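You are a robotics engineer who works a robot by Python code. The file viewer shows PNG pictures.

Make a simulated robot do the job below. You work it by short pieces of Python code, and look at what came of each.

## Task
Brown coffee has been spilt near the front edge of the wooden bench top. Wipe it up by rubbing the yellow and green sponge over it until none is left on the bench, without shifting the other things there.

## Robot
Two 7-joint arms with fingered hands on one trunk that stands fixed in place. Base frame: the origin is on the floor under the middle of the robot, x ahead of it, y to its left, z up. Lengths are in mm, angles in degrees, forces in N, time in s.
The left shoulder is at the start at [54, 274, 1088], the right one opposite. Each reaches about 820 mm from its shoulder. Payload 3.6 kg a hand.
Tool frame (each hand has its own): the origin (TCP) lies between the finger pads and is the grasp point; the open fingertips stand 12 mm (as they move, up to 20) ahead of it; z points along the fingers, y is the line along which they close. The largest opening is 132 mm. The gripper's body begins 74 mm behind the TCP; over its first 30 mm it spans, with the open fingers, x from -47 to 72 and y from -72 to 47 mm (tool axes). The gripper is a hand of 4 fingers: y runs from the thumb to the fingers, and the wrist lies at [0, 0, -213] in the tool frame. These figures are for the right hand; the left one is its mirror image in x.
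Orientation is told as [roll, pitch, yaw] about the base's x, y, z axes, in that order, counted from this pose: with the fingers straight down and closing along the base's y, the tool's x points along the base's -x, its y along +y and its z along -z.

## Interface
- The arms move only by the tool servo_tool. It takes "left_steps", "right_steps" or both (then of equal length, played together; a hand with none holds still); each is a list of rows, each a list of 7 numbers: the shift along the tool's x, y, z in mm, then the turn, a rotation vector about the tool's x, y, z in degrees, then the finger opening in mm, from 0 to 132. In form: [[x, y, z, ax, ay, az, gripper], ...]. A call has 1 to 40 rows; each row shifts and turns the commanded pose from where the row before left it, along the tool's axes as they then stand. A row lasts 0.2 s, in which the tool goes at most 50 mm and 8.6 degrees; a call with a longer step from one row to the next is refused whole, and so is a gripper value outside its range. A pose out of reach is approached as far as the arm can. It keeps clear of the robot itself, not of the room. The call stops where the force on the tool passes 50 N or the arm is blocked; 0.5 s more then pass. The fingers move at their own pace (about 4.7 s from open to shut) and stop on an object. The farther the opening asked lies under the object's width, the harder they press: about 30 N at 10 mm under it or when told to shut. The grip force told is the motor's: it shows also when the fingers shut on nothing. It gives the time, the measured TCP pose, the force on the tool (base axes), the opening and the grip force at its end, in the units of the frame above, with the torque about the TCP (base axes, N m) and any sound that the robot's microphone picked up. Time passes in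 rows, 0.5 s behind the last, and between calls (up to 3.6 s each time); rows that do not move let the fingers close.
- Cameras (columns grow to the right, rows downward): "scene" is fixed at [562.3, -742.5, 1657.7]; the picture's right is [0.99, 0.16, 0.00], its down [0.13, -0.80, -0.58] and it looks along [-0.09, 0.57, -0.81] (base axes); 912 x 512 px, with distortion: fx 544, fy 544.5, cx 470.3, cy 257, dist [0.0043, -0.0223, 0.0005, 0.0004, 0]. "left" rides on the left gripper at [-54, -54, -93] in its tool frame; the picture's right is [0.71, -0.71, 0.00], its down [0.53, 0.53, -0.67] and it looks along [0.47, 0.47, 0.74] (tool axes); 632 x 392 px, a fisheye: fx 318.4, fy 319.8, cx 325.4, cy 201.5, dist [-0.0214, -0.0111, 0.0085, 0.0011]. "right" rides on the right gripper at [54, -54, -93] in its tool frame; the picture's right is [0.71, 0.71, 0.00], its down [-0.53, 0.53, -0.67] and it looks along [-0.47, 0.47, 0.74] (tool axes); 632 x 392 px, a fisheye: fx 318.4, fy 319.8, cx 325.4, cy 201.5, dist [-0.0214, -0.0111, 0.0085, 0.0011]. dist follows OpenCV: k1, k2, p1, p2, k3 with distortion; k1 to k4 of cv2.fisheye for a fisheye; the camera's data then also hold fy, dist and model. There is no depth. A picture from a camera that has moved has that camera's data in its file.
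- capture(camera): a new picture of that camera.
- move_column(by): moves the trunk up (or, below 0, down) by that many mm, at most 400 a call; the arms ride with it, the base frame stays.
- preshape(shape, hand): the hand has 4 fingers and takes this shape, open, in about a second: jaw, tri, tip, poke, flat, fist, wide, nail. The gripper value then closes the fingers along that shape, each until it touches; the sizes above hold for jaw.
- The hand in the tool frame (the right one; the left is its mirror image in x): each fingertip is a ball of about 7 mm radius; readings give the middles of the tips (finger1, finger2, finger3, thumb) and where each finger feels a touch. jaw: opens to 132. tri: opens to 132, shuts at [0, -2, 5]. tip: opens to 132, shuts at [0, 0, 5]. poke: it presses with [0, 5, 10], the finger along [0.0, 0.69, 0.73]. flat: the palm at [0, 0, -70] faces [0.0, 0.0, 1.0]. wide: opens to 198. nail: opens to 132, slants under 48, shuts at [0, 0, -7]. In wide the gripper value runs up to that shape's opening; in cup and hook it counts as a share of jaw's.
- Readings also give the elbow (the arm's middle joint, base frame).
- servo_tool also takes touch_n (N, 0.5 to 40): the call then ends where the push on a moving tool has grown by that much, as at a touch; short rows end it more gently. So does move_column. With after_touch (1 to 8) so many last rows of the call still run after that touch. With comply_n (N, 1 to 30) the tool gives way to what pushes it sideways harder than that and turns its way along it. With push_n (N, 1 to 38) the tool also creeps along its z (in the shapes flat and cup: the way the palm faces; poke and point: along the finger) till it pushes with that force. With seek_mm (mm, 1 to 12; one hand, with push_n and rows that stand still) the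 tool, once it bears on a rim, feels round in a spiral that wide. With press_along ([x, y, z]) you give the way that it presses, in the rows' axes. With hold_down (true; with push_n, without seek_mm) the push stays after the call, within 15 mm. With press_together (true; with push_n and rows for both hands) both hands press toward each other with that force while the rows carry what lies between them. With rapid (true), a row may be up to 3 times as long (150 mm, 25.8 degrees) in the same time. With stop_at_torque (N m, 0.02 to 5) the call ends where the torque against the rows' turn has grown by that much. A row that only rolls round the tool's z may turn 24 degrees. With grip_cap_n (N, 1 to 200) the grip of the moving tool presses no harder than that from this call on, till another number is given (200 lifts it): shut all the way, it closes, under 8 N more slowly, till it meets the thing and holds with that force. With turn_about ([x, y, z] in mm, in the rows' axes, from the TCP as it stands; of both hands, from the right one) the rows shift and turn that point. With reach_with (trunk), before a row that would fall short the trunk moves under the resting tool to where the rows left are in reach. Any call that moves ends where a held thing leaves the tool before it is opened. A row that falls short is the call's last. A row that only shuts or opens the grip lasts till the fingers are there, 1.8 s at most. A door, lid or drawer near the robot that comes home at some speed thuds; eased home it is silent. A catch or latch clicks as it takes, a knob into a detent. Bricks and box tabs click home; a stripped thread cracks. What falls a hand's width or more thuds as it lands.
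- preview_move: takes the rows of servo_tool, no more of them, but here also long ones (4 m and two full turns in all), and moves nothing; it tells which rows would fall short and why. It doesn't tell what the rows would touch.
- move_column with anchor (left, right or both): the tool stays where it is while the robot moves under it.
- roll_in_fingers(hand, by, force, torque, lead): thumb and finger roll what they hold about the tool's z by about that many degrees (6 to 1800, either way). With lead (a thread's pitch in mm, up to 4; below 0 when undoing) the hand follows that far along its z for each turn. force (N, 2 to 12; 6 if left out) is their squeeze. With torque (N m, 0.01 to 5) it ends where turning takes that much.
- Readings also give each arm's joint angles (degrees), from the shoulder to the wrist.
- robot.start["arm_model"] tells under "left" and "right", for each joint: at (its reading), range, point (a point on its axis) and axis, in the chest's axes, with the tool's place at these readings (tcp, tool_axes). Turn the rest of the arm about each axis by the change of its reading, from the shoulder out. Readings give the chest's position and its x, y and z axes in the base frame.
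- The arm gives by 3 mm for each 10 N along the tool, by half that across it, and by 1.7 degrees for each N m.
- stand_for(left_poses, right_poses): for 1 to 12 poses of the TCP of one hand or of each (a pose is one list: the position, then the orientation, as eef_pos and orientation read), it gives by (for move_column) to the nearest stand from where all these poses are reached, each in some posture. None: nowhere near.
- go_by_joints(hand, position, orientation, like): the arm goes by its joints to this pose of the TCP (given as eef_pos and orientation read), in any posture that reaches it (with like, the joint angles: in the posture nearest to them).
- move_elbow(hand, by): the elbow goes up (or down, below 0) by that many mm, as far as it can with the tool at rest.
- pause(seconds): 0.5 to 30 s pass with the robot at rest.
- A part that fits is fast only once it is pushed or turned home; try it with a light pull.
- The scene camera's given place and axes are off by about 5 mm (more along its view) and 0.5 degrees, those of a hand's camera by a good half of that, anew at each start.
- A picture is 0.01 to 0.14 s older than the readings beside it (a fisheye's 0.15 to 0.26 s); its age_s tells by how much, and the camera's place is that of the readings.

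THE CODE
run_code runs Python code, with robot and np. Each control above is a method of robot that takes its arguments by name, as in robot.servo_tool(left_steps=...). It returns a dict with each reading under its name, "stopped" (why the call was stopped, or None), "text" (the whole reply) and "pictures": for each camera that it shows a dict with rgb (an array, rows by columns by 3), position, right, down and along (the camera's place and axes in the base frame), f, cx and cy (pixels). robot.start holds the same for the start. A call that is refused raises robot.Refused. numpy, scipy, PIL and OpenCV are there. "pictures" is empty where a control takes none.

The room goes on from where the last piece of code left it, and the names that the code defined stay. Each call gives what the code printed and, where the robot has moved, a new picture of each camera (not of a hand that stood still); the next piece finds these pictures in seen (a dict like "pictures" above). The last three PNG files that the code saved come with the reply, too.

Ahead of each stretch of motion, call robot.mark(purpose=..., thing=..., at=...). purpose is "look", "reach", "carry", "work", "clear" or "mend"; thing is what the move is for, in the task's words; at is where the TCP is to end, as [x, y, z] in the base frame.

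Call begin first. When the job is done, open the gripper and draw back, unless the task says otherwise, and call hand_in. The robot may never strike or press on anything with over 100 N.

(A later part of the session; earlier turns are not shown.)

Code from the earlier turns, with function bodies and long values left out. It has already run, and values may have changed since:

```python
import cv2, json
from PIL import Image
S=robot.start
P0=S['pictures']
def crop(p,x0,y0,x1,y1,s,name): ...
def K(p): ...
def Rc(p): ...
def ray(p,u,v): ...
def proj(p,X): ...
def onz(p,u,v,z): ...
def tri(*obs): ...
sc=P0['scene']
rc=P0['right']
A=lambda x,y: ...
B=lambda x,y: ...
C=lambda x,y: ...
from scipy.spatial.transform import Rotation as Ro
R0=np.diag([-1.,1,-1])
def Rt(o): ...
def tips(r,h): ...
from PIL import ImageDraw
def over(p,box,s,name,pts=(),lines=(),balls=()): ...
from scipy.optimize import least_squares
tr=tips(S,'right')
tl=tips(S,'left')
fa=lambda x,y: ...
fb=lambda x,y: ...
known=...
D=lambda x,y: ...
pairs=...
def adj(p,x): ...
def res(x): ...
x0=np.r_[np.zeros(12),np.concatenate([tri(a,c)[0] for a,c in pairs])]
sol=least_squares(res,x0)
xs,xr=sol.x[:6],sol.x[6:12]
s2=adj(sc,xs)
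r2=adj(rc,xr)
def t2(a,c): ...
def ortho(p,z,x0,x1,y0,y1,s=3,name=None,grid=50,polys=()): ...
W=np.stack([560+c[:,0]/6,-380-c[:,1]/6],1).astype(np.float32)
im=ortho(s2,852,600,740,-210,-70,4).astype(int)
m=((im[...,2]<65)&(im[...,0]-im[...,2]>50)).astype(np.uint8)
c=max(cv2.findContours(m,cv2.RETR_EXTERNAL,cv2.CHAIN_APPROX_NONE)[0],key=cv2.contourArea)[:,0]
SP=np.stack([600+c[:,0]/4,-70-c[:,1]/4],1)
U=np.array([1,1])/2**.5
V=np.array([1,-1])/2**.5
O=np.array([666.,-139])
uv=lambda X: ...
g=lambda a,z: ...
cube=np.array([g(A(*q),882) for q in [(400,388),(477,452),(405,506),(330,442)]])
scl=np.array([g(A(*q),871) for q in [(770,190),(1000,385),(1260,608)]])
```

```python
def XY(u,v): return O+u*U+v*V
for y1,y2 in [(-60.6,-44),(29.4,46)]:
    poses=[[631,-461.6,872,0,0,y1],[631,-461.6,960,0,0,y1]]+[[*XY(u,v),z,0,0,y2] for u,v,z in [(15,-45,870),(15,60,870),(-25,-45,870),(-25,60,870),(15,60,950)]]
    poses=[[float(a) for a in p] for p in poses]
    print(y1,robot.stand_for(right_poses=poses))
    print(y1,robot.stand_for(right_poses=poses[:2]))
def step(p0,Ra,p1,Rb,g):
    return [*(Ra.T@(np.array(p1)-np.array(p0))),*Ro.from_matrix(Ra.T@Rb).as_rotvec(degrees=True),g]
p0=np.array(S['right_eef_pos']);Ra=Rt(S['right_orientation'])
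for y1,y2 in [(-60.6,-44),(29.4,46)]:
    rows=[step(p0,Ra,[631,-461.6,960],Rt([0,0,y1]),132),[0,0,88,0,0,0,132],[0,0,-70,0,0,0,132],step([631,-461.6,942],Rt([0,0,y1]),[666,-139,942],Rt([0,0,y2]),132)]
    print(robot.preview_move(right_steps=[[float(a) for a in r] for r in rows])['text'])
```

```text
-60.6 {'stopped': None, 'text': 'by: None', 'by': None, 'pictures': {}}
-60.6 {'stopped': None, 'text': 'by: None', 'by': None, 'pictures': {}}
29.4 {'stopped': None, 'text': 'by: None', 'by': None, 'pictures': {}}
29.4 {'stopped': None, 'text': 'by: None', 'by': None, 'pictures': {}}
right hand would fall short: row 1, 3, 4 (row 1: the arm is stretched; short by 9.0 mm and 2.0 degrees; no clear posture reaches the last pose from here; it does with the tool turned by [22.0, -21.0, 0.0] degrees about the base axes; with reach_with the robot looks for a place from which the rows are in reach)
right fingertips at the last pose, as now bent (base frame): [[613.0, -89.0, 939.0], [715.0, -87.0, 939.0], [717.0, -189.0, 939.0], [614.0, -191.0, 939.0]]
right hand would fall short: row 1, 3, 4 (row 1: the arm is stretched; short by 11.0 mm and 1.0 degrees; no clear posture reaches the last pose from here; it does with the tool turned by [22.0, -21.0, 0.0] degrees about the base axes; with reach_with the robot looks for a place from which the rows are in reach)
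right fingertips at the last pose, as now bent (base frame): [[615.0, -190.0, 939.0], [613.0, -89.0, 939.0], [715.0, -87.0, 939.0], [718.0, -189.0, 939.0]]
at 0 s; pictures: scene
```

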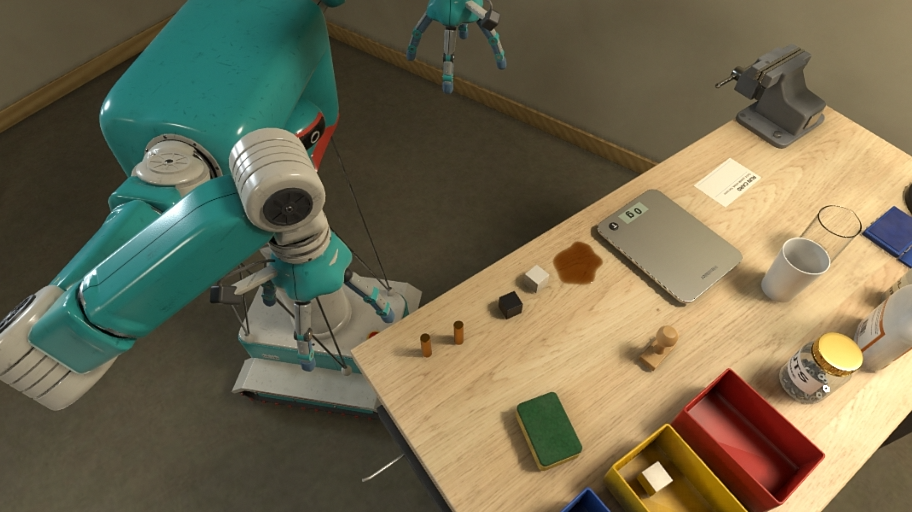

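```python
AM=S['arm_model']['right']
def fk(q,r=S,full=False):
    T=np.eye(4);pts=[]
    for i in range(7):
        a=np.array(AM['axis'][i]);a=a/np.linalg.norm(a);p=np.array(AM['point'][i]);pts.append((T@np.r_[p,1])[:3])
        R=Ro.from_rotvec(a*np.radians(q[i]-AM['at'][i])).as_matrix();M=np.eye(4);M[:3,:3]=R;M[:3,3]=p-R@p;T=T@M
    Cx=np.array(r['chest axes']).T;c=np.array(r['chest position'])
    P=c+Cx@(T@np.r_[AM['tcp'],1])[:3];R=Cx@T[:3,:3]@np.array(AM['tool_axes']).T
    return (P,R,c+np.array(pts)@Cx.T) if full else (P,R)
print(fk(AM['at'],full=True))
def sf(p,R):
    o=Ro.from_matrix(R@R0).as_euler('xyz',degrees=True)
    return robot.stand_for(right_poses=[[float(a) for a in [*p,*o]]])['by']
for x in range(600,680,10): print(x,sf([x,-139,872],Rt([0,0,-44])),sf([x,-139,872],Rt([0,0,46])),sf([x,-461,872],Rt([0,0,29])),sf([x,-461,872],Rt([0,0,-60])))
```

```text
(array([ 340.88521, -437.13572, 1101.60684]), array([[-1.00004009e+00, -5.13430000e-04,  9.97900000e-05],
       [-4.99500000e-04,  9.99999940e-01, -1.85800000e-04],
       [-9.97800000e-05, -7.82300000e-05, -1.00004017e+00]]), array([[  34.70175, -215.1962 , 1059.8277 ],
       [  56.05436, -277.59218, 1076.55087],
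       [  68.26073, -366.69012, 1102.74419],
       [ 120.0643 , -566.58088, 1179.34837],
       [ 197.91562, -541.66608, 1230.96176],
       [ 340.8821 , -437.03874, 1314.54644],
       [ 340.87994, -437.03796, 1259.50718]]))
600 -100.0 -100.0 -100.0 -100.0
610 -100.0 -100.0 None None
620 None None None None
630 None None None None
640 None None None None
650 None None None None
660 None None None None
670 None None None None
at 0 s; pictures: scene
```

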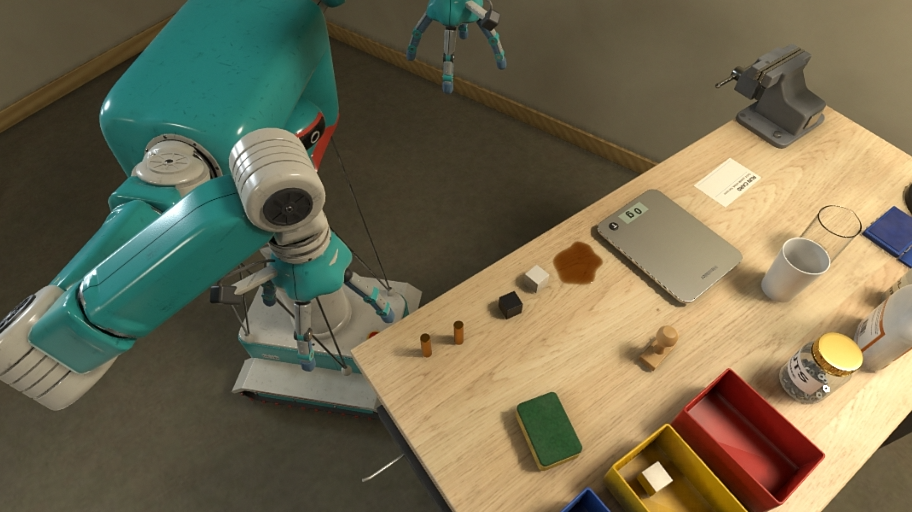

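```python
import time
t0=time.time()
for z in [600,750,872,1000]:
    print(z,[(x,sf([x,-270,z],Rt([0,0,0]))) for x in range(560,700,15)])
print(time.time()-t0)
def pv(p,R,r=S):
    rows=[step(r['right_eef_pos'],Rt(r['right_orientation']),p,R,132)]
    return robot.preview_move(right_steps=[[float(a) for a in r] for r in rows])['text'].split('\n')[0]
for x in [620,630,640,650,666]: print(x,pv([x,-139,872],Rt([0,0,46])))
```

```text
600 [(560, -200.0), (575, -200.0), (590, -300.0), (605, -300.0), (620, -300.0), (635, -300.0), (650, -300.0), (665, -300.0), (680, -300.0), (695, -300.0)]
750 [(560, -100.0), (575, -200.0), (590, -200.0), (605, -200.0), (620, -200.0), (635, -200.0), (650, -200.0), (665, -300.0), (680, None), (695, None)]
872 [(560, -100.0), (575, -100.0), (590, -100.0), (605, -100.0), (620, -100.0), (635, -100.0), (650, None), (665, None), (680, None), (695, None)]
1000 [(560, 100.0), (575, 100.0), (590, 100.0), (605, 100.0), (620, None), (635, None), (650, None), (665, None), (680, None), (695, None)]
4.661985158920288
620 every row is in reach
630 every row is in reach
640 every row is in reach
650 right hand would fall short: row 1 (row 1: the arm is stretched; short by 7.0 mm and 1.0 degrees; the last pose is in reach with the trunk moved by -50.0 mm; with reach_with the robot looks for a place from which the rows are in reach)
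666 right hand would fall short: row 1 (row 1: the arm is stretched; short by 27.0 mm and 2.0 degrees; no clear posture reaches the last pose from here; it does with the tool turned by [22.0, -21.0, 0.0] degrees about the base axes; with reach_with the robot looks for a place from which the rows are in reach)
at 0 s; pictures: scene
```

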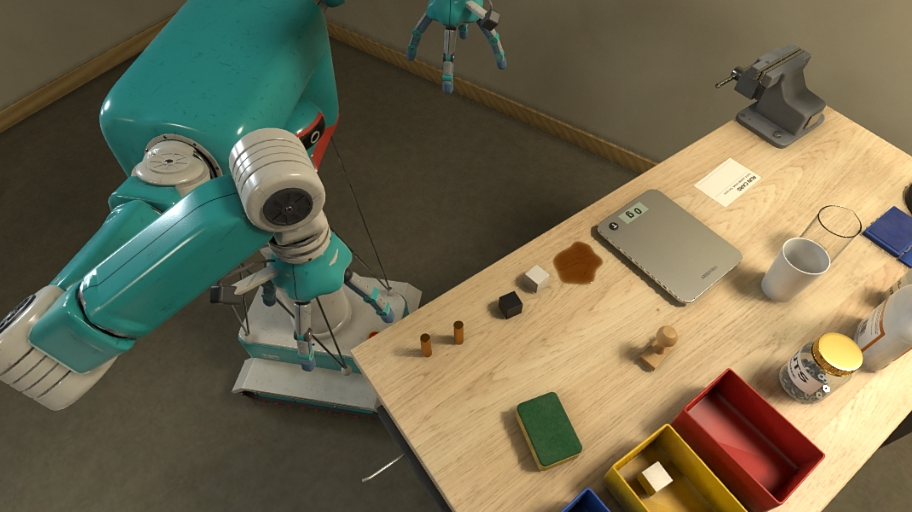

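```python
for x in [642,644,646,648,652,654,656,658,660,663]: print(x,pv([x,-139,872],Rt([0,0,46]))[:200])
def lean(yaw,t,az):
    # fingers point outward along azimuth az by t degrees
    ax=np.array([np.sin(np.radians(az)),-np.cos(np.radians(az)),0])
    return Ro.from_rotvec(ax*t,degrees=True).as_matrix()@Rt([0,0,yaw])
print(lean(46,10,12)[:,2])
for t in [8,10,12]:
  for u,v in [(15,10),(0,35),(15,30)]:
    print(t,u,v,pv([*XY(u,v),874],lean(46,t,12))[:200])
```

```text
642 every row is in reach
644 every row is in reach
646 every row is in reach
648 right hand would fall short: row 1 (row 1: the arm is stretched; short by 5.0 mm and 0.0 degrees; the last pose is in reach with the trunk moved by -50.0 mm; with reach_with the robot looks for a plac
652 right hand would fall short: row 1 (row 1: the arm is stretched; short by 10.0 mm and 1.0 degrees; the last pose is in reach with the trunk moved by -100.0 mm; with reach_with the robot looks for a pl
654 right hand would fall short: row 1 (row 1: the arm is stretched; short by 12.0 mm and 1.0 degrees; the last pose is in reach with the trunk moved by -100.0 mm; with reach_with the robot looks for a pl
656 right hand would fall short: row 1 (row 1: the arm is stretched; short by 14.0 mm and 1.0 degrees; no clear posture reaches the last pose from here; it does with the tool turned by [22.0, -21.0, 0.0] 
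658 right hand would fall short: row 1 (row 1: the arm is stretched; short by 18.0 mm and 2.0 degrees; no clear posture reaches the last pose from here; it does with the tool turned by [22.0, -21.0, 0.0] 
660 right hand would fall short: row 1 (row 1: the arm is stretched; short by 20.0 mm and 2.0 degrees; no clear posture reaches the last pose from here; it does with the tool turned by [22.0, -21.0, 0.0] 
663 right hand would fall short: row 1 (row 1: the arm is stretched; short by 24.0 mm and 2.0 degrees; no clear posture reaches the last pose from here; it does with the tool turned by [22.0, -21.0, 0.0] 
[ 0.16985355  0.03610349 -0.98480775]
8 15 10 right hand would fall short: row 1 (row 1: the arm is stretched; short by 13.0 mm and 1.0 degrees; the last pose is in reach with the trunk moved by -100.0 mm; with reach_with the robot looks for a pl
8 0 35 right hand would fall short: row 1 (row 1: the arm is stretched; short by 14.0 mm and 1.0 degrees; no clear posture reaches the last pose from here; it does with the tool turned by [21.0, -21.0, 2.0] 
8 15 30 right hand would fall short: row 1 (row 1: the arm is stretched; short by 28.0 mm and 2.0 degrees; no clear posture reaches the last pose from here; it does with the tool turned by [21.0, -21.0, 2.0] 
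10 15 10 right hand would fall short: row 1 (row 1: the arm is stretched; short by 5.0 mm and 0.0 degrees; the last pose is in reach with the trunk moved by -50.0 mm; with reach_with the robot looks for a plac
10 0 35 right hand would fall short: row 1 (row 1: the arm is stretched; short by 5.0 mm and 0.0 degrees; the last pose is in reach with the trunk moved by -50.0 mm; with reach_with the robot looks for a plac
10 15 30 right hand would fall short: row 1 (row 1: the arm is stretched; short by 19.0 mm and 2.0 degrees; no clear posture reaches the last pose from here; it does with the tool turned by [21.0, -21.0, 3.0] 
12 15 10 every row is in reach
12 0 35 every row is in reach
12 15 30 right hand would fall short: row 1 (row 1: the arm is stretched; short by 9.0 mm and 1.0 degrees; the last pose is in reach with the trunk moved by -50.0 mm; with reach_with the robot looks for a plac
at 0 s; pictures: scene
```

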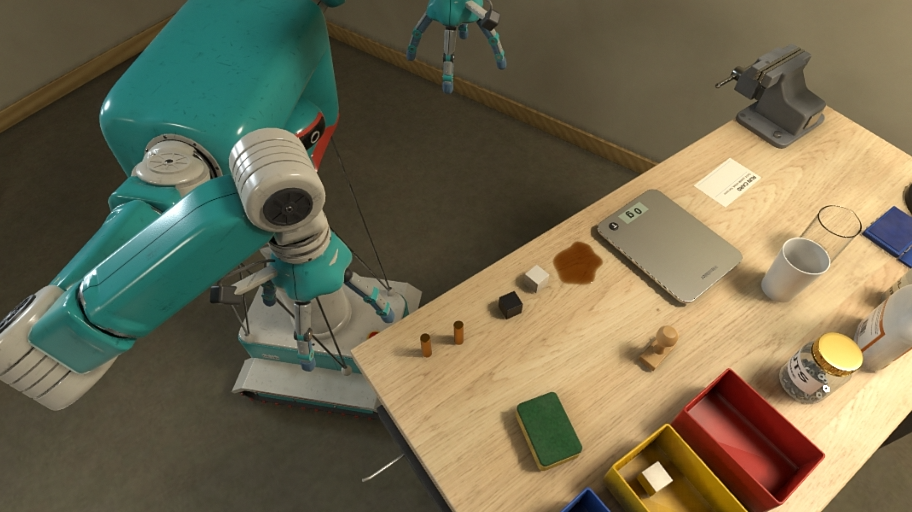

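```python
def show(r):
    print('stopped:',r['stopped'])
    print('\n'.join(l for l in r['text'].split('\n') if not l.startswith('left_')))
robot.mark(purpose='reach',thing='sponge',at=[625,-461,945])
r=robot.move_column(by=-100);show(r)
for t in [10,11,12]:
  for u,v in [(15,10),(0,35),(15,20),(15,30)]:
    print(t,u,v,pv([*XY(u,v),880],lean(46,t,12),r)[:110])
print(pv([625,-461,945],lean(29.4,11,-4.6),r))
print(pv([666,-160,930],lean(46,11,12),r))
```

```text
stopped: None
time_s: 1.8
right_eef_pos: [340.9, -436.3, 1000.6]
right_orientation: [-0.1, 0.1, 0.0]
right_wrist_force: [-0.5, -0.3, 0.1]
right_ft_torque: [0.03, -0.01, -0.03]
right_gripper_width: 131.8
right_grasp_force: 0.0
right_shape: jaw
right_fingertips: [[72.7, -0.1, 4.1], [0.2, 71.5, 4.6], [-72.2, 0.0, 5.0], [0.6, -72.8, 5.0]]
right_joint angles: [88.7, 105.0, -43.6, 109.5, -59.7, 115.5, 126.7]
right_elbow: [122.3, -567.2, 1081.1]
trunk travel left (down, up): [-237.0, 438.0]
chest position: [32.6, 0.1, 960.1]
chest axes: [[0.9887, 0.0002, -0.1501], [-0.0002, 1.0, 0.0], [0.1501, 0.0, 0.9887]]
10 15 10 every row is in reach
10 0 35 every row is in reach
10 15 20 every row is in reach
10 15 30 right hand would fall short: row 1 (row 1: the arm is stretched; short by 8.0 mm and 1.0 degrees; no clear pos
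11 15 10 every row is in reach
11 0 35 every row is in reach
11 15 20 every row is in reach
11 15 30 every row is in reach
12 15 10 every row is in reach
12 0 35 every row is in reach
12 15 20 every row is in reach
12 15 30 every row is in reach
every row is in reach
every row is in reach
at 2 s; pictures: scene, right, left
```

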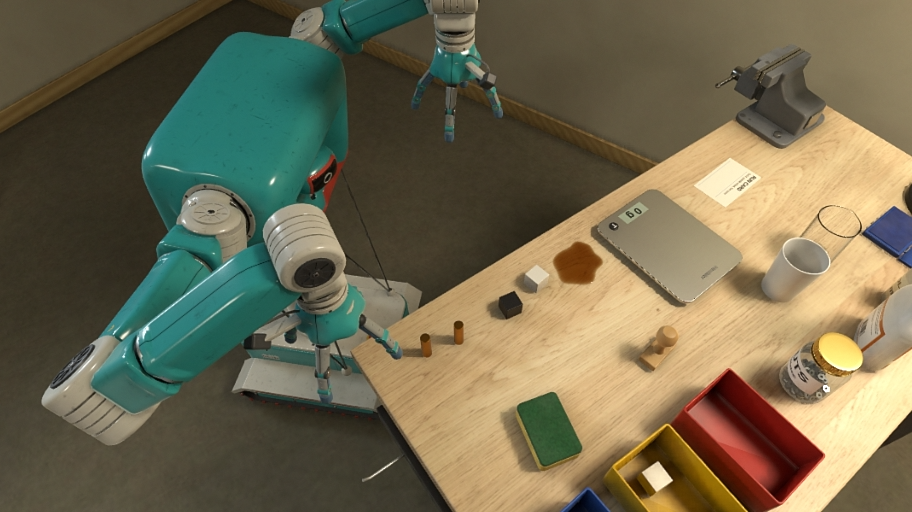

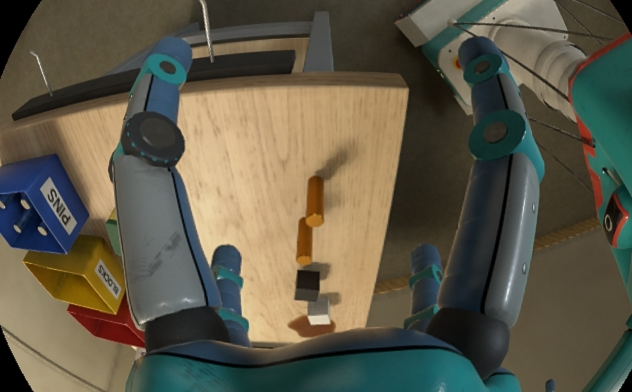

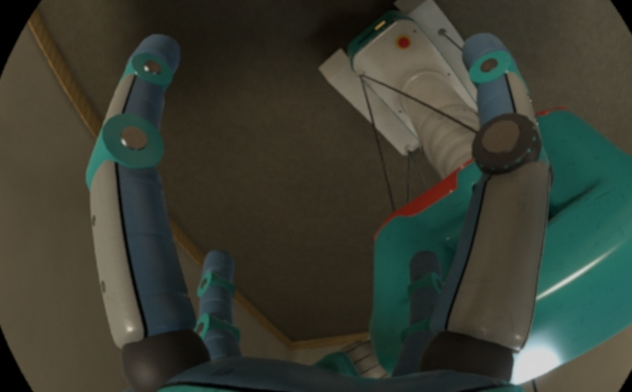

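```python
P1=dict(seen);r1=r
from scipy.spatial.transform import Slerp
def rows_from(r,poses):
    p=np.array(r['right_eef_pos']);R=Rt(r['right_orientation']);out=[]
    for p1,R1,g in poses:
        out.append([float(a) for a in step(p,R,p1,R1,g)]);p=np.array(p1);R=R1
    return out
def bez(ctrl,s):
    c=[np.array(a,float) for a in ctrl]
    while len(c)>1:c=[a*(1-s)+b*s for a,b in zip(c,c[1:])]
    return c[0]
def path(r,ctrl,R1,g,n,rot=(0,1)):
    sl=Slerp([0,1],Ro.from_matrix([Rt(r['right_orientation']),R1]));out=[]
    for i in range(1,n+1):
        t=i/n;s=.3*t+.7*(3*t*t-2*t**3)
        out.append((bez([r['right_eef_pos']]+list(ctrl),s),sl(np.clip((s-rot[0])/(rot[1]-rot[0]),0,1)).as_matrix(),g))
    return out
RG=lean(29.4,11,-4.6)
rows=rows_from(r,path(r,[[560,-457,1000],[623,-461,942]],RG,120,12))
print(robot.preview_move(right_steps=rows)['text'])
r=robot.servo_tool(right_steps=rows);show(r)
```

```text
every row is in reach
right fingertips at the last pose, as now bent (base frame): [[562.0, -497.0, 927.0], [589.0, -398.0, 931.0], [686.0, -426.0, 950.0], [659.0, -525.0, 946.0]]
stopped: None
time_s: 5.3
right_eef_pos: [622.1, -460.7, 942.3]
right_orientation: [-6.1, -9.0, 29.6]
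right_wrist_force: [0.2, -0.4, 0.1]
right_ft_torque: [0.0, -0.01, -0.02]
right_gripper_width: 118.1
right_grasp_force: 0.0
right_shape: jaw
right_fingertips: [[66.6, -0.3, 4.7], [-0.7, 66.6, 4.9], [-66.3, 0.5, 5.0], [0.0, -66.6, 4.9]]
right_joint angles: [99.8, 65.7, -64.7, 50.8, -91.0, 98.8, 68.5]
right_elbow: [309.6, -468.4, 1054.6]
right joints allow a turn about the tool's z of: [100.0, -240.0]
trunk travel left (down, up): [-237.0, 438.0]
chest position: [32.0, -0.9, 960.7]
chest axes: [[0.9888, 0.0001, -0.1495], [-0.0001, 1.0, 0.0001], [0.1495, 0.0, 0.9888]]
at 5 s; pictures: scene, right
```

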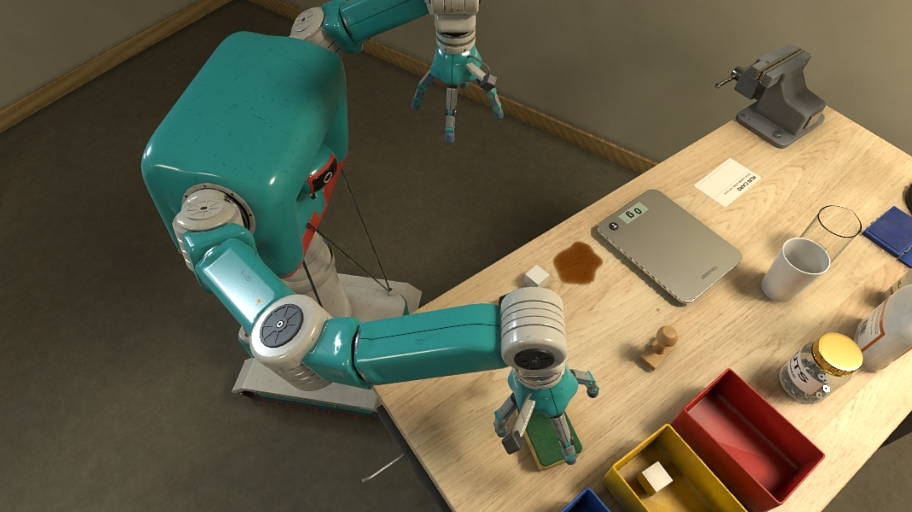

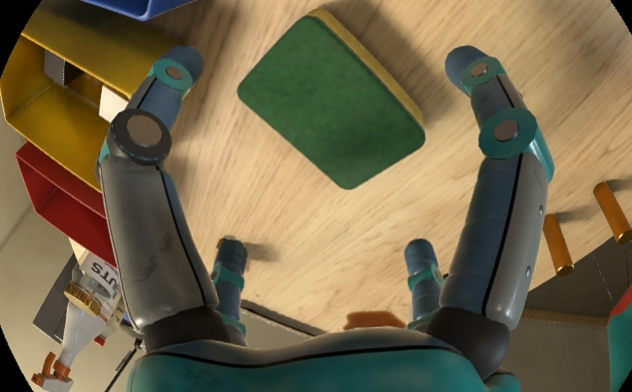

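```python
P2=dict(seen);r_pre=r
h2=adj(P2['right'],xr)
def sprect(p,z):
    im=ortho(p,z,560,720,-540,-380,6).astype(int)
    m=((im[...,1]>im[...,0]-5)&(im[...,1]>im[...,2])&(im[...,0]<130)).astype(np.uint8)
    c=max(cv2.findContours(m,cv2.RETR_EXTERNAL,cv2.CHAIN_APPROX_NONE)[0],key=cv2.contourArea)[:,0]
    W=np.stack([560+c[:,0]/6,-380-c[:,1]/6],1).astype(np.float32);a=cv2.minAreaRect(W);return np.round([*a[0],*a[1],a[2]],1)
for z in [876,880,884,888]: print(z,sprect(h2,z),sprect(s2,z))
# bench height by matching wood grain between hand views
h1=adj(P1['right'],xr)
def hp(im):
    g=im.astype(np.float32).mean(2);return cv2.GaussianBlur(g,(0,0),2)-cv2.GaussianBlur(g,(0,0),10)
for nm,pa,pb in [('h1-h2',h1,h2),('h0-h2',r2,h2),('s-h2',s2,h2)]:
  for z in [846,850,854,858]:
    a=hp(ortho(pa,z,540,640,-390,-310,2));b=hp(ortho(pb,z,540,640,-390,-310,2))
    m=cv2.matchTemplate(a,b[24:-24,24:-24],cv2.TM_CCOEFF_NORMED);_,mx,_,l=cv2.minMaxLoc(m);print(nm,z,round(mx,2),(l[0]-24)/2,-(l[1]-24)/2)
def box(c,ang,w,l,z):
    a=np.radians(ang);e1=np.array([np.cos(a),np.sin(a)]);e2=np.array([-e1[1],e1[0]])
    pts=[np.array(c)+e1*w/2*i+e2*l/2*j for i,j in [(1,1),(1,-1),(-1,-1),(-1,1),(1,1)]]
    return np.array([[*(a*(1-t)+b*t),z] for a,b in zip(pts,pts[1:]) for t in np.linspace(0,1,8)])
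over(h2,(200,0,460,220),5,'a.png',lines=[box((631.1,-461.6),29.4,66,96,882),box((631.1,-461.6),29.4,66,96,852)])
_=ortho(h2,852,400,760,-560,-100,2,'b.png')
```

```text
876 [ 634.2 -456.8   68.5   97.9   29.5] [ 631.7 -459.3   66.2   96.2   29.4]
880 [ 632.9 -458.7   66.6   95.3   29.5] [ 631.4 -460.8   65.8   95.7   29.3]
884 [ 631.7 -460.6   64.9   92.9   29.5] [ 631.  -462.2   65.5   95.3   29.4]
888 [ 630.4 -462.5   63.1   90.3   29.5] [ 630.6 -463.6   65.2   94.8   29.4]
h1-h2 846 0.1 12.0 -10.5
h1-h2 850 0.12 12.0 -4.5
h1-h2 854 0.2 12.0 1.5
h1-h2 858 0.17 6.0 3.0
h0-h2 846 0.33 4.5 -4.0
h0-h2 850 0.31 1.5 -1.5
h0-h2 854 0.25 -1.0 1.5
h0-h2 858 0.26 -5.0 4.0
s-h2 846 0.38 -1.0 -3.5
s-h2 850 0.38 -1.0 -1.5
s-h2 854 0.33 -1.0 0.5
s-h2 858 0.28 -1.0 3.0
at 5 s; pictures: a.png, b.png
```

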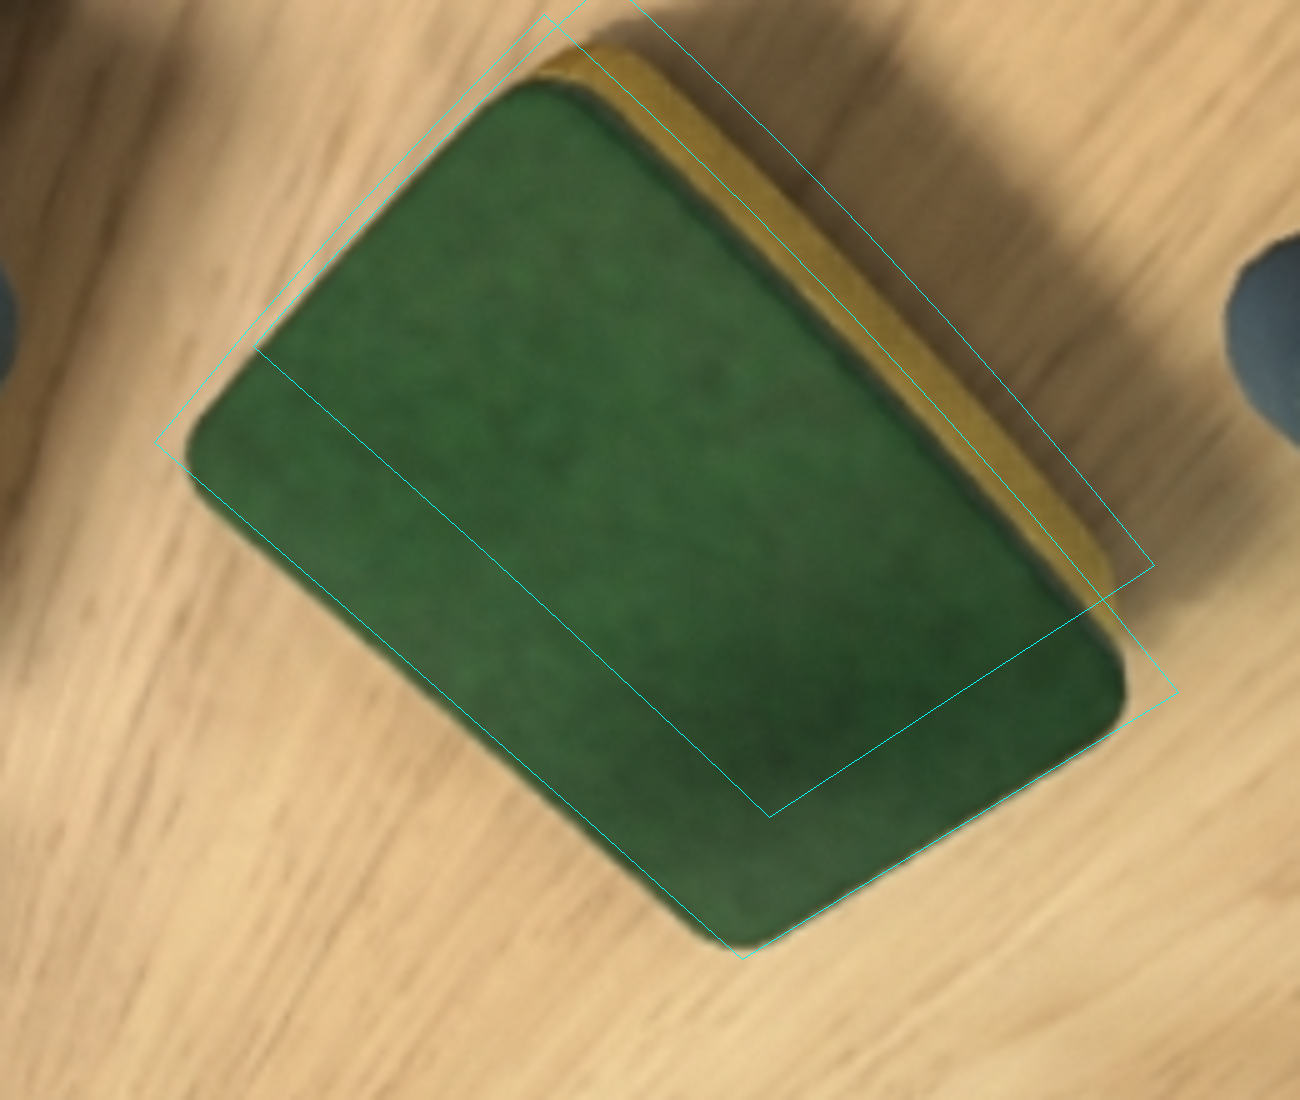

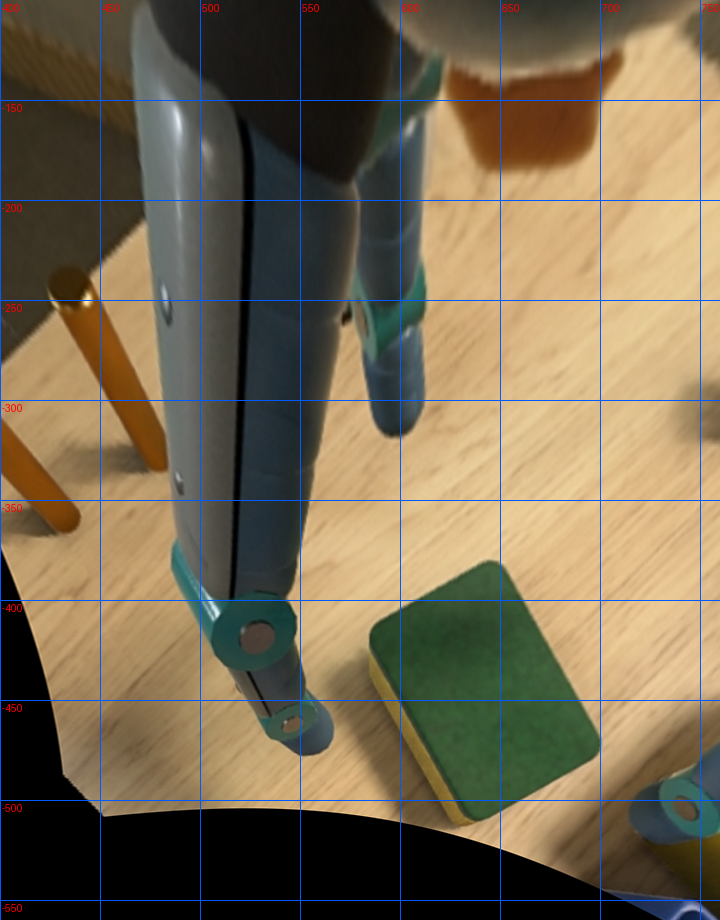

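```python
ZT=852.5
RG=lean(29.5,10.4,-7.7);RW=lean(46,10.4,8.8)
G=np.array([631.6,-459.6,876.])
robot.mark(purpose='reach',thing='sponge',at=G.tolist())
ps=path(r,[[631.6,-459.6,920],[631.6,-459.6,905],G],RG,109,8,rot=(0,.5))
r=robot.servo_tool(right_steps=rows_from(r,ps),touch_n=4);show(r);print(tips(r,'right').round(1))
```

```text
stopped: None
time_s: 8.5
right_eef_pos: [633.3, -459.0, 876.6]
right_orientation: [-6.6, -8.7, 30.2]
right_wrist_force: [-0.3, 0.2, 0.3]
right_ft_torque: [-0.02, -0.01, -0.01]
right_gripper_width: 106.7
right_grasp_force: 0.1
right_shape: jaw
right_fingertips: [[61.1, 0.2, 5.2], [0.0, 61.3, 4.7], [-61.0, 0.8, 5.4], [-0.1, -61.4, 5.3]]
right_joint angles: [92.4, 65.6, -65.0, 55.0, -91.2, 91.6, 70.2]
right_elbow: [313.3, -476.6, 1025.8]
right joints allow a turn about the tool's z of: [100.0, -240.0]
trunk travel left (down, up): [-237.0, 438.0]
chest position: [32.1, -1.0, 960.6]
chest axes: [[0.9887, 0.0, -0.1496], [0.0, 1.0, 0.0001], [0.1496, -0.0001, 0.9887]]
[[ 582.  -489.3  862.2]
 [ 604.5 -405.9  865. ]
 [ 686.  -428.1  880.4]
 [ 664.1 -512.3  878.4]]
at 8 s; pictures: scene, right
```

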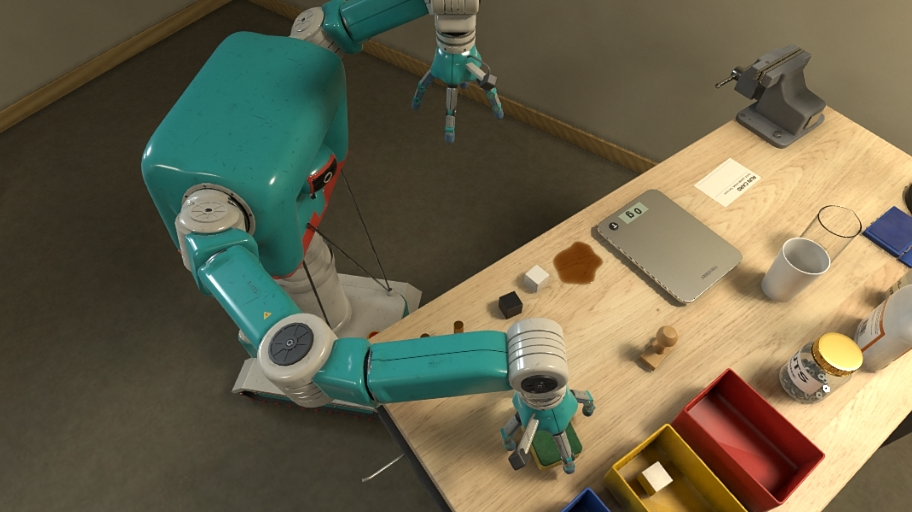

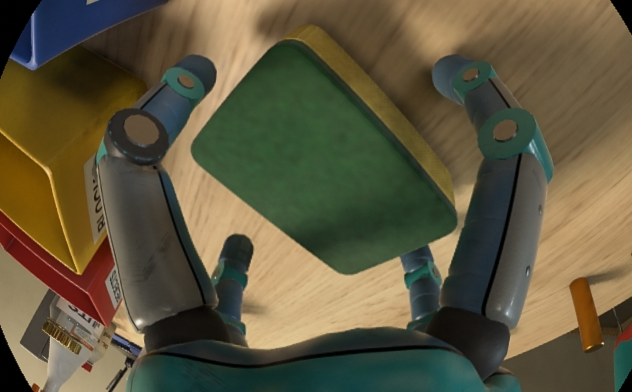

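```python
P3=dict(seen);h3=adj(P3['right'],xr)
for z in [878,880,882,884,886]: print(z,sprect(h2,z),sprect(h3,z))
for z in [848,851,854,857]:
    a=hp(ortho(h2,z,660,740,-400,-340,3));b=hp(ortho(h3,z,660,740,-400,-340,3))
    m=cv2.matchTemplate(a,b[24:-24,24:-24],cv2.TM_CCOEFF_NORMED);_,mx,_,l=cv2.minMaxLoc(m);print(z,round(mx,2),(l[0]-24)/3,-(l[1]-24)/3)
for z in [878,880,882,884,886]:
    a=hp(ortho(h2,z,610,655,-485,-435,5));b=hp(ortho(h3,z,610,655,-485,-435,5))
    m=cv2.matchTemplate(a,b[24:-24,24:-24],cv2.TM_CCOEFF_NORMED);_,mx,_,l=cv2.minMaxLoc(m);print(z,round(mx,2),(l[0]-24)/5,-(l[1]-24)/5)
over(h3,(120,0,540,320),3,'a.png',lines=[box((632.3,-459.7),29.5,65,94,882),box((632.3,-459.7),29.5,65,94,ZT)],balls=[(X,7) for X in tips(r,'right')])
```

```text
878 [ 633.5 -457.7   67.5   96.6   29.5] [ 621.4 -447.2  134.5  122.8   90. ]
880 [ 632.9 -458.7   66.6   95.3   29.5] [ 620.4 -447.4  134.8  120.8   90. ]
882 [ 632.3 -459.6   65.8   94.1   29.5] [ 598.6 -445.8  104.9  152.6   29.6]
884 [ 631.7 -460.6   64.9   92.9   29.5] [ 597.5 -446.4  102.7  152.5   29.7]
886 [ 631.  -461.6   64.    91.6   29.5] [ 596.5 -446.9  100.3  152.4   29.7]
848 0.25 -8.0 -8.0
851 0.1 -8.0 -6.0
854 0.15 2.3333333333333335 4.333333333333333
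857 0.2 3.0 5.666666666666667
878 0.92 0.6 0.8
880 0.91 0.8 1.6
882 0.88 1.0 2.2
884 0.8 1.4 2.8
886 0.73 2.4 4.0
at 8 s; pictures: a.png
```

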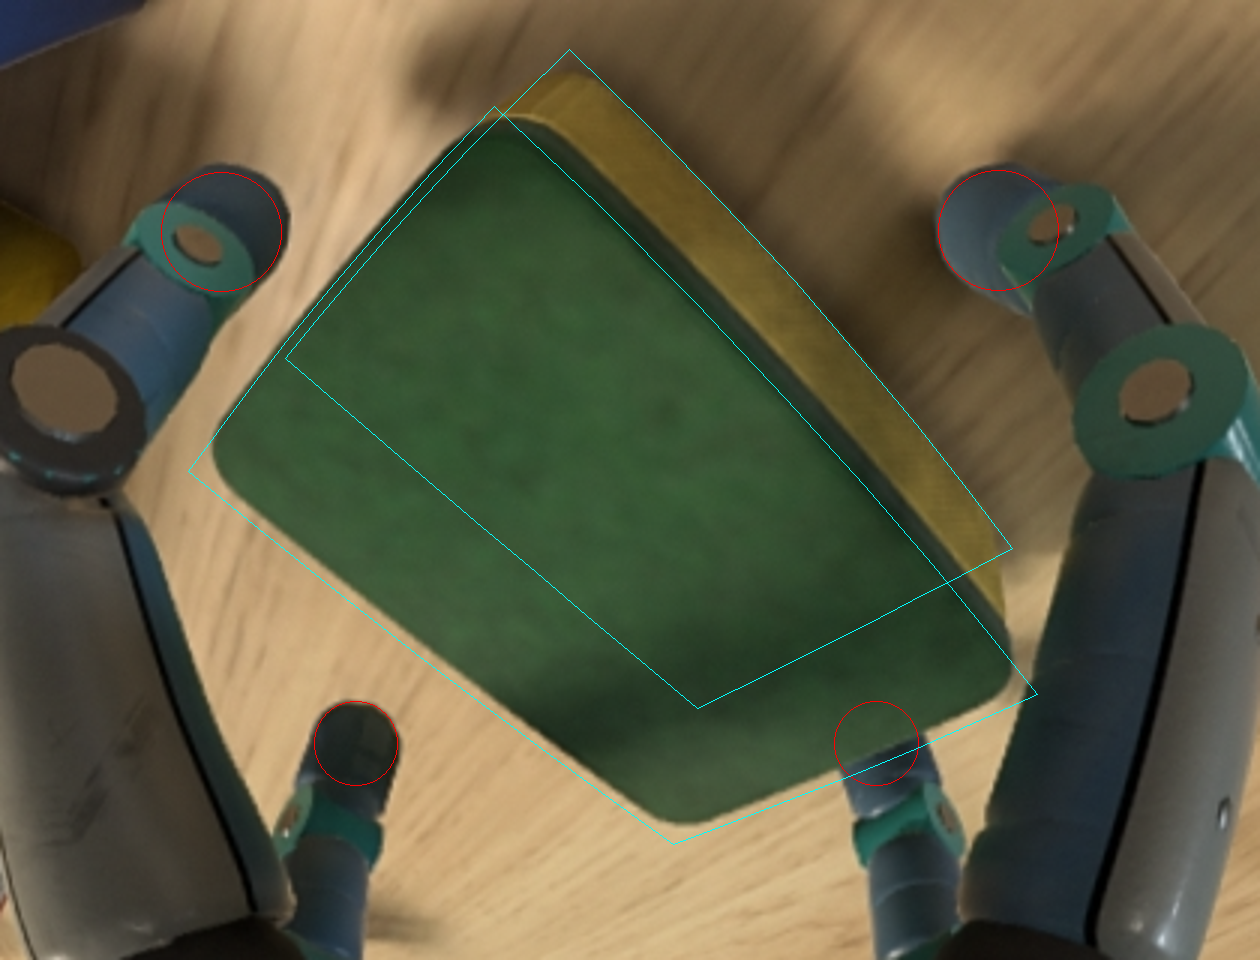

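```python
c=robot.capture(camera='right');print(c['text']);P3b=c['pictures'];h3=adj(P3b['right'],xr)
print(P3b['right']['position'],P3['right']['position'])
def aff(pa,pb,z,b,s=4):
    a=hp(ortho(pa,z,*b,s));bb=hp(ortho(pb,z,*b,s));M=np.eye(2,3,dtype=np.float32)
    k=20;m=cv2.matchTemplate(bb,a[k:-k,k:-k],cv2.TM_CCOEFF_NORMED);l=cv2.minMaxLoc(m)[3];M[:,2]=[l[0]-k,l[1]-k]
    cc,M=cv2.findTransformECC(a,bb,M,cv2.MOTION_AFFINE,(3,100,1e-6),None,1)
    ctr=np.array([a.shape[1]/2,a.shape[0]/2]);return round(cc,2),np.sqrt(np.linalg.det(M[:,:2])).round(4),((M@np.r_[ctr,1]-ctr)/s*[1,-1]).round(1)
for z in [876,878,880,882]:print(z,aff(h2,h3,z,(608,657,-485,-433)))
_=ortho(h3,851,540,760,-560,-300,3,'a.png');_=ortho(h2,851,540,760,-560,-300,3,'b.png');_=ortho(s2,851,540,760,-560,-300,3,'c.png')
```

```text
taken
[ 595.4 -530.8  965.5] [ 595.4 -530.8  965.5]
876 (0.86, np.float32(1.0131), array([-0.4, -0.5]))
878 (0.85, np.float32(1.0024), array([-0.6, -1. ]))
880 (0.77, np.float32(0.9914), array([-0.7, -1.7]))
882 (0.86, np.float32(0.9718), array([-0.7, -2.8]))
at 8 s; pictures: a.png, b.png, c.png
```

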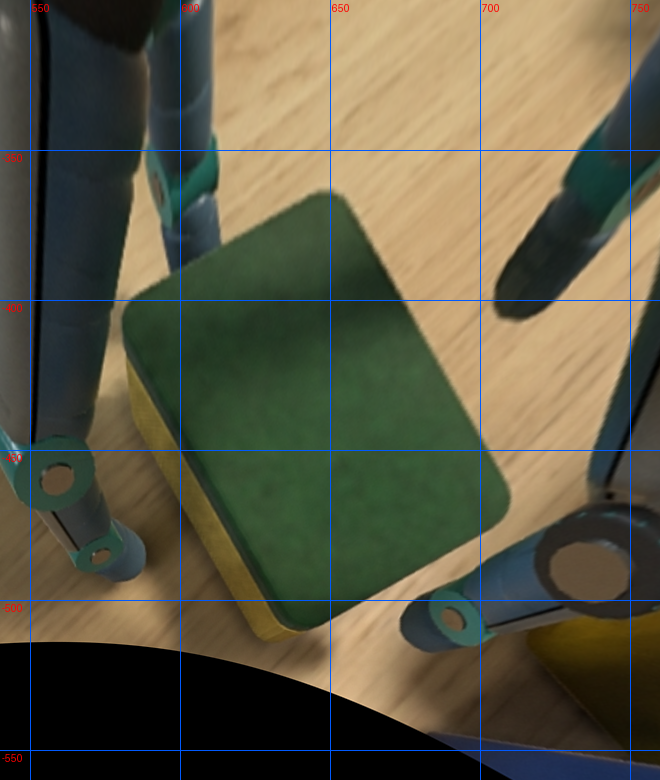

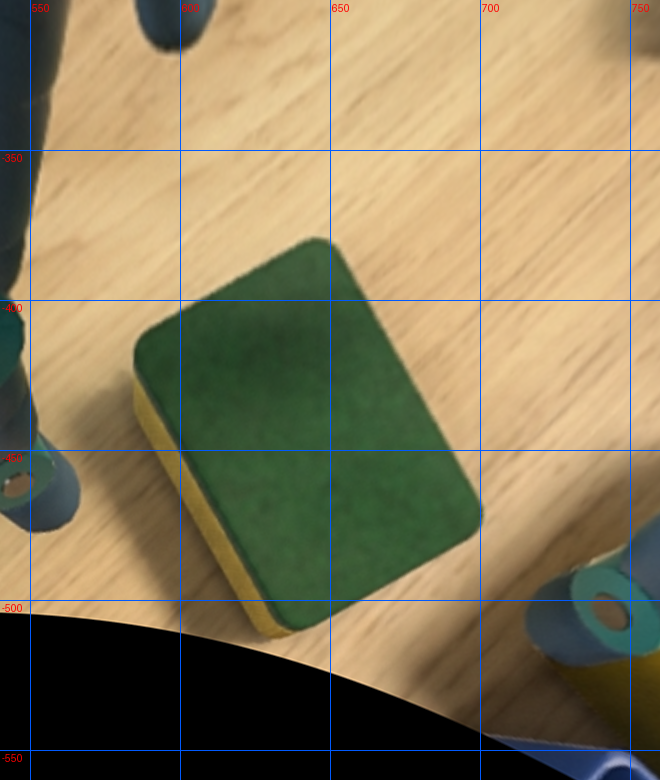

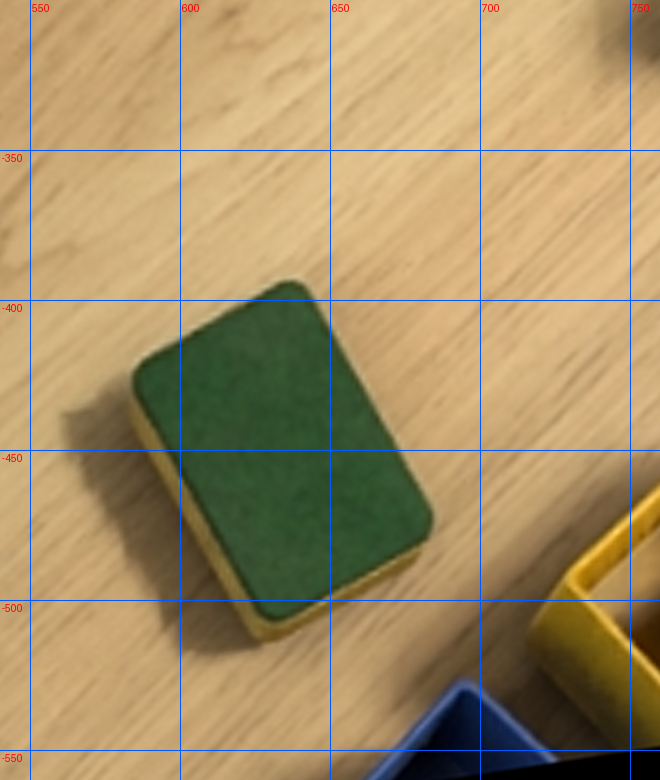

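```python
for nm,pa in [('h2',h2),('s',s2)]:
  for z in [846,848,850,852,854]:
    try: print(nm,z,aff(pa,h3,z,(620,720,-358,-300),2))
    except Exception as e: print(nm,z,'fail')
crop(P1['right'],380,60,430,110,16,'a.png');crop(P0['right'],360,30,410,80,16,'b.png')
```

```text
h2 846 (0.92, np.float32(0.9583), array([-0.2, -0.1]))
h2 848 (0.98, np.float32(0.9964), array([-1.1, -1.9]))
h2 850 (0.99, np.float32(0.9892), array([-1.5, -3.1]))
h2 852 (0.98, np.float32(0.9822), array([-1.8, -4.3]))
h2 854 (0.98, np.float32(0.9778), array([-2.2, -5.6]))
s 846 (0.96, np.float32(1.0229), array([2.4, 3.9]))
s 848 (0.98, np.float32(1.0129), array([1.4, 1.5]))
s 850 (0.98, np.float32(0.9987), array([ 0.5, -0.8]))
s 852 (0.98, np.float32(0.9832), array([-0.5, -3.2]))
s 854 (0.98, np.float32(0.9691), array([-1.6, -5.8]))
at 8 s; pictures: a.png, b.png
```

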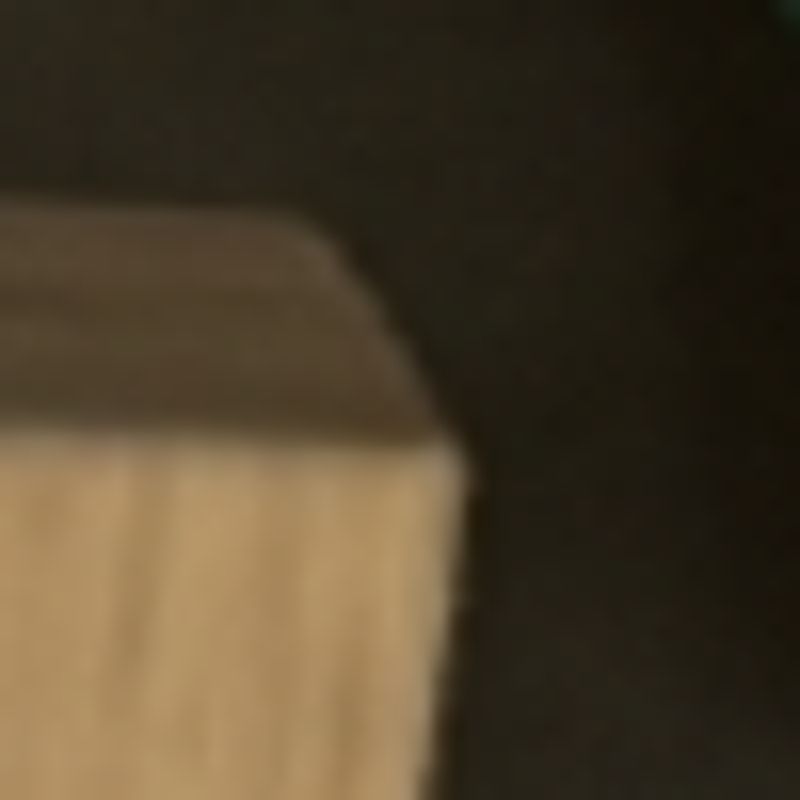

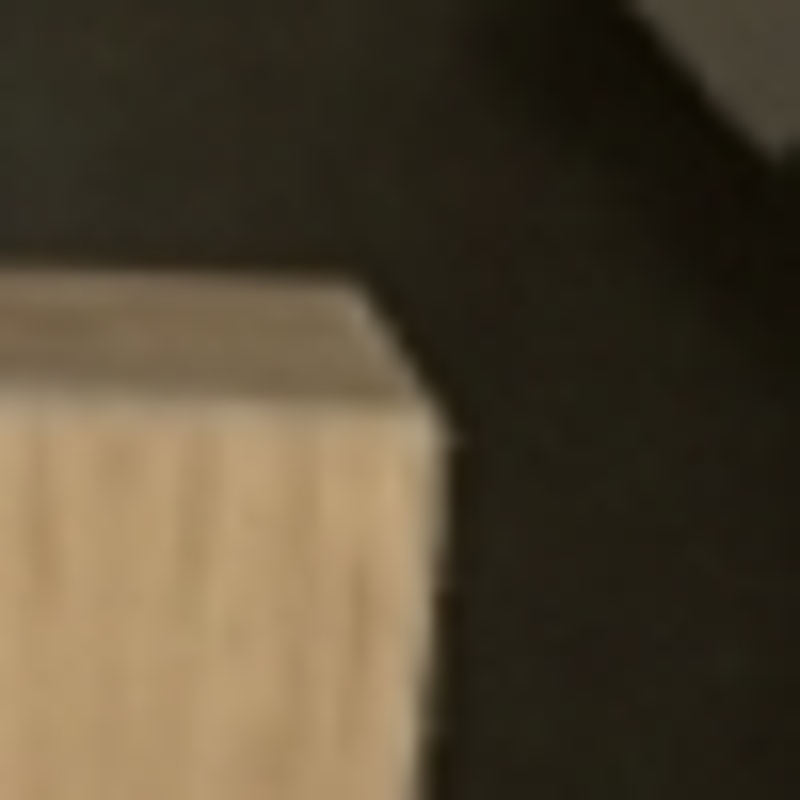

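```python
ZT=848.5
d=Rt(r['right_orientation']).T@np.array([-.4,0.1,-2.5])
rows=[[*map(float,d),0,0,0,104],[*map(float,d),0,0,0,100],[0,0,0,0,0,0,45]]+[[0,0,0,0,0,0,45]]*3
r=robot.servo_tool(right_steps=rows,grip_cap_n=18);show(r);print(tips(r,'right').round(1))
```

```text
stopped: None
time_s: 10.4
right_eef_pos: [631.1, -459.9, 871.5]
right_orientation: [-6.6, -8.7, 30.1]
right_wrist_force: [-0.5, -0.1, 0.5]
right_mean force: [0.08, 0.1, -0.01]
right_ft_torque: [-0.01, 0.0, 0.0]
right_gripper_width: 44.4
right_grasp_force: 6.1
right_shape: jaw
right_fingertips: [[20.8, 0.1, 2.5], [-0.2, 23.8, 2.7], [-21.0, -0.1, 1.8], [-0.1, -28.5, 3.7]]
right_joint angles: [91.7, 66.1, -65.0, 56.1, -91.1, 91.1, 70.7]
right_elbow: [309.1, -478.8, 1023.8]
right joints allow a turn about the tool's z of: [100.0, -240.0]
trunk travel left (down, up): [-237.0, 438.0]
chest position: [32.1, -0.9, 960.6]
chest axes: [[0.9887, 0.0, -0.1496], [0.0, 1.0, 0.0], [0.1496, -0.0001, 0.9887]]
[[ 613.7 -470.2  865.9]
 [ 620.3 -439.2  866.2]
 [ 649.4 -449.6  872.9]
 [ 645.6 -484.7  871.1]]
at 10 s; pictures: scene, right
```

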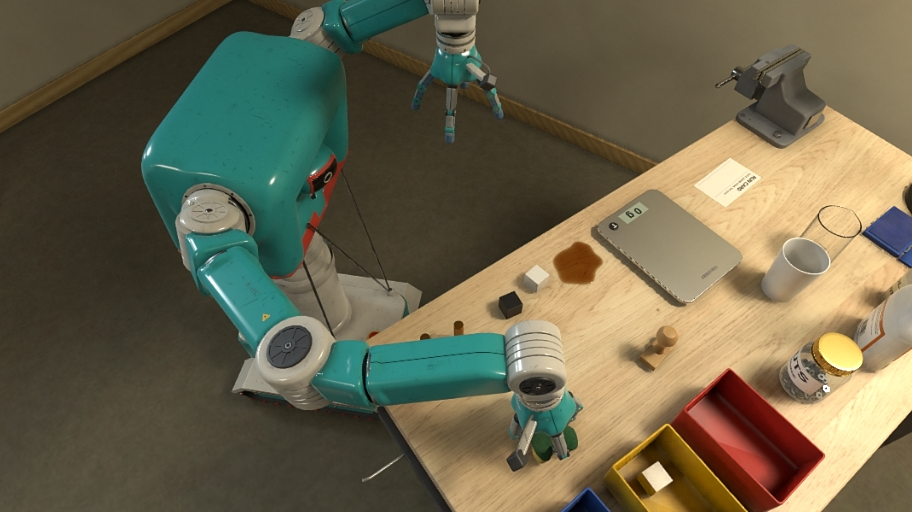

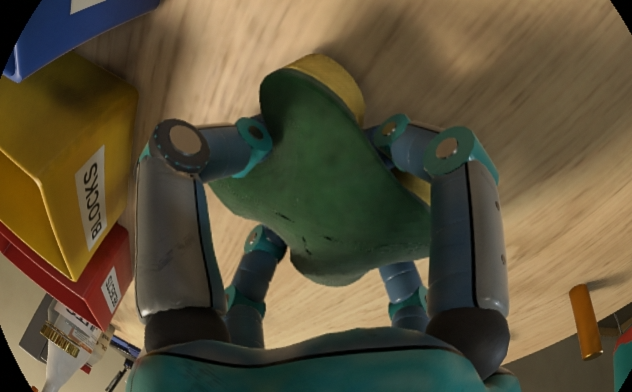

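```python
r_g=r
c=robot.capture(camera='right');h4=adj(c['pictures']['right'],xr)
c2=robot.capture(camera='scene');s4=adj(c2['pictures']['scene'],xs)
over(h4,(120,0,540,340),3,'a.png',lines=[box((632.7,-459.3),29.5,66,95,878.5),box((632.7,-459.3),29.5,66,95,ZT)],balls=[(X,7) for X in tips(r,'right')])
over(s4,(490,380,610,490),8,'b.png',lines=[box((632.,-460.3),29.5,66,95,878.5)])
_=ortho(h4,878.5,560,720,-540,-380,5,'c.png',grid=20,polys=[box((632.7,-459.3),29.5,66,95,878.5)])
```

```text
at 11 s; pictures: a.png, b.png, c.png
```

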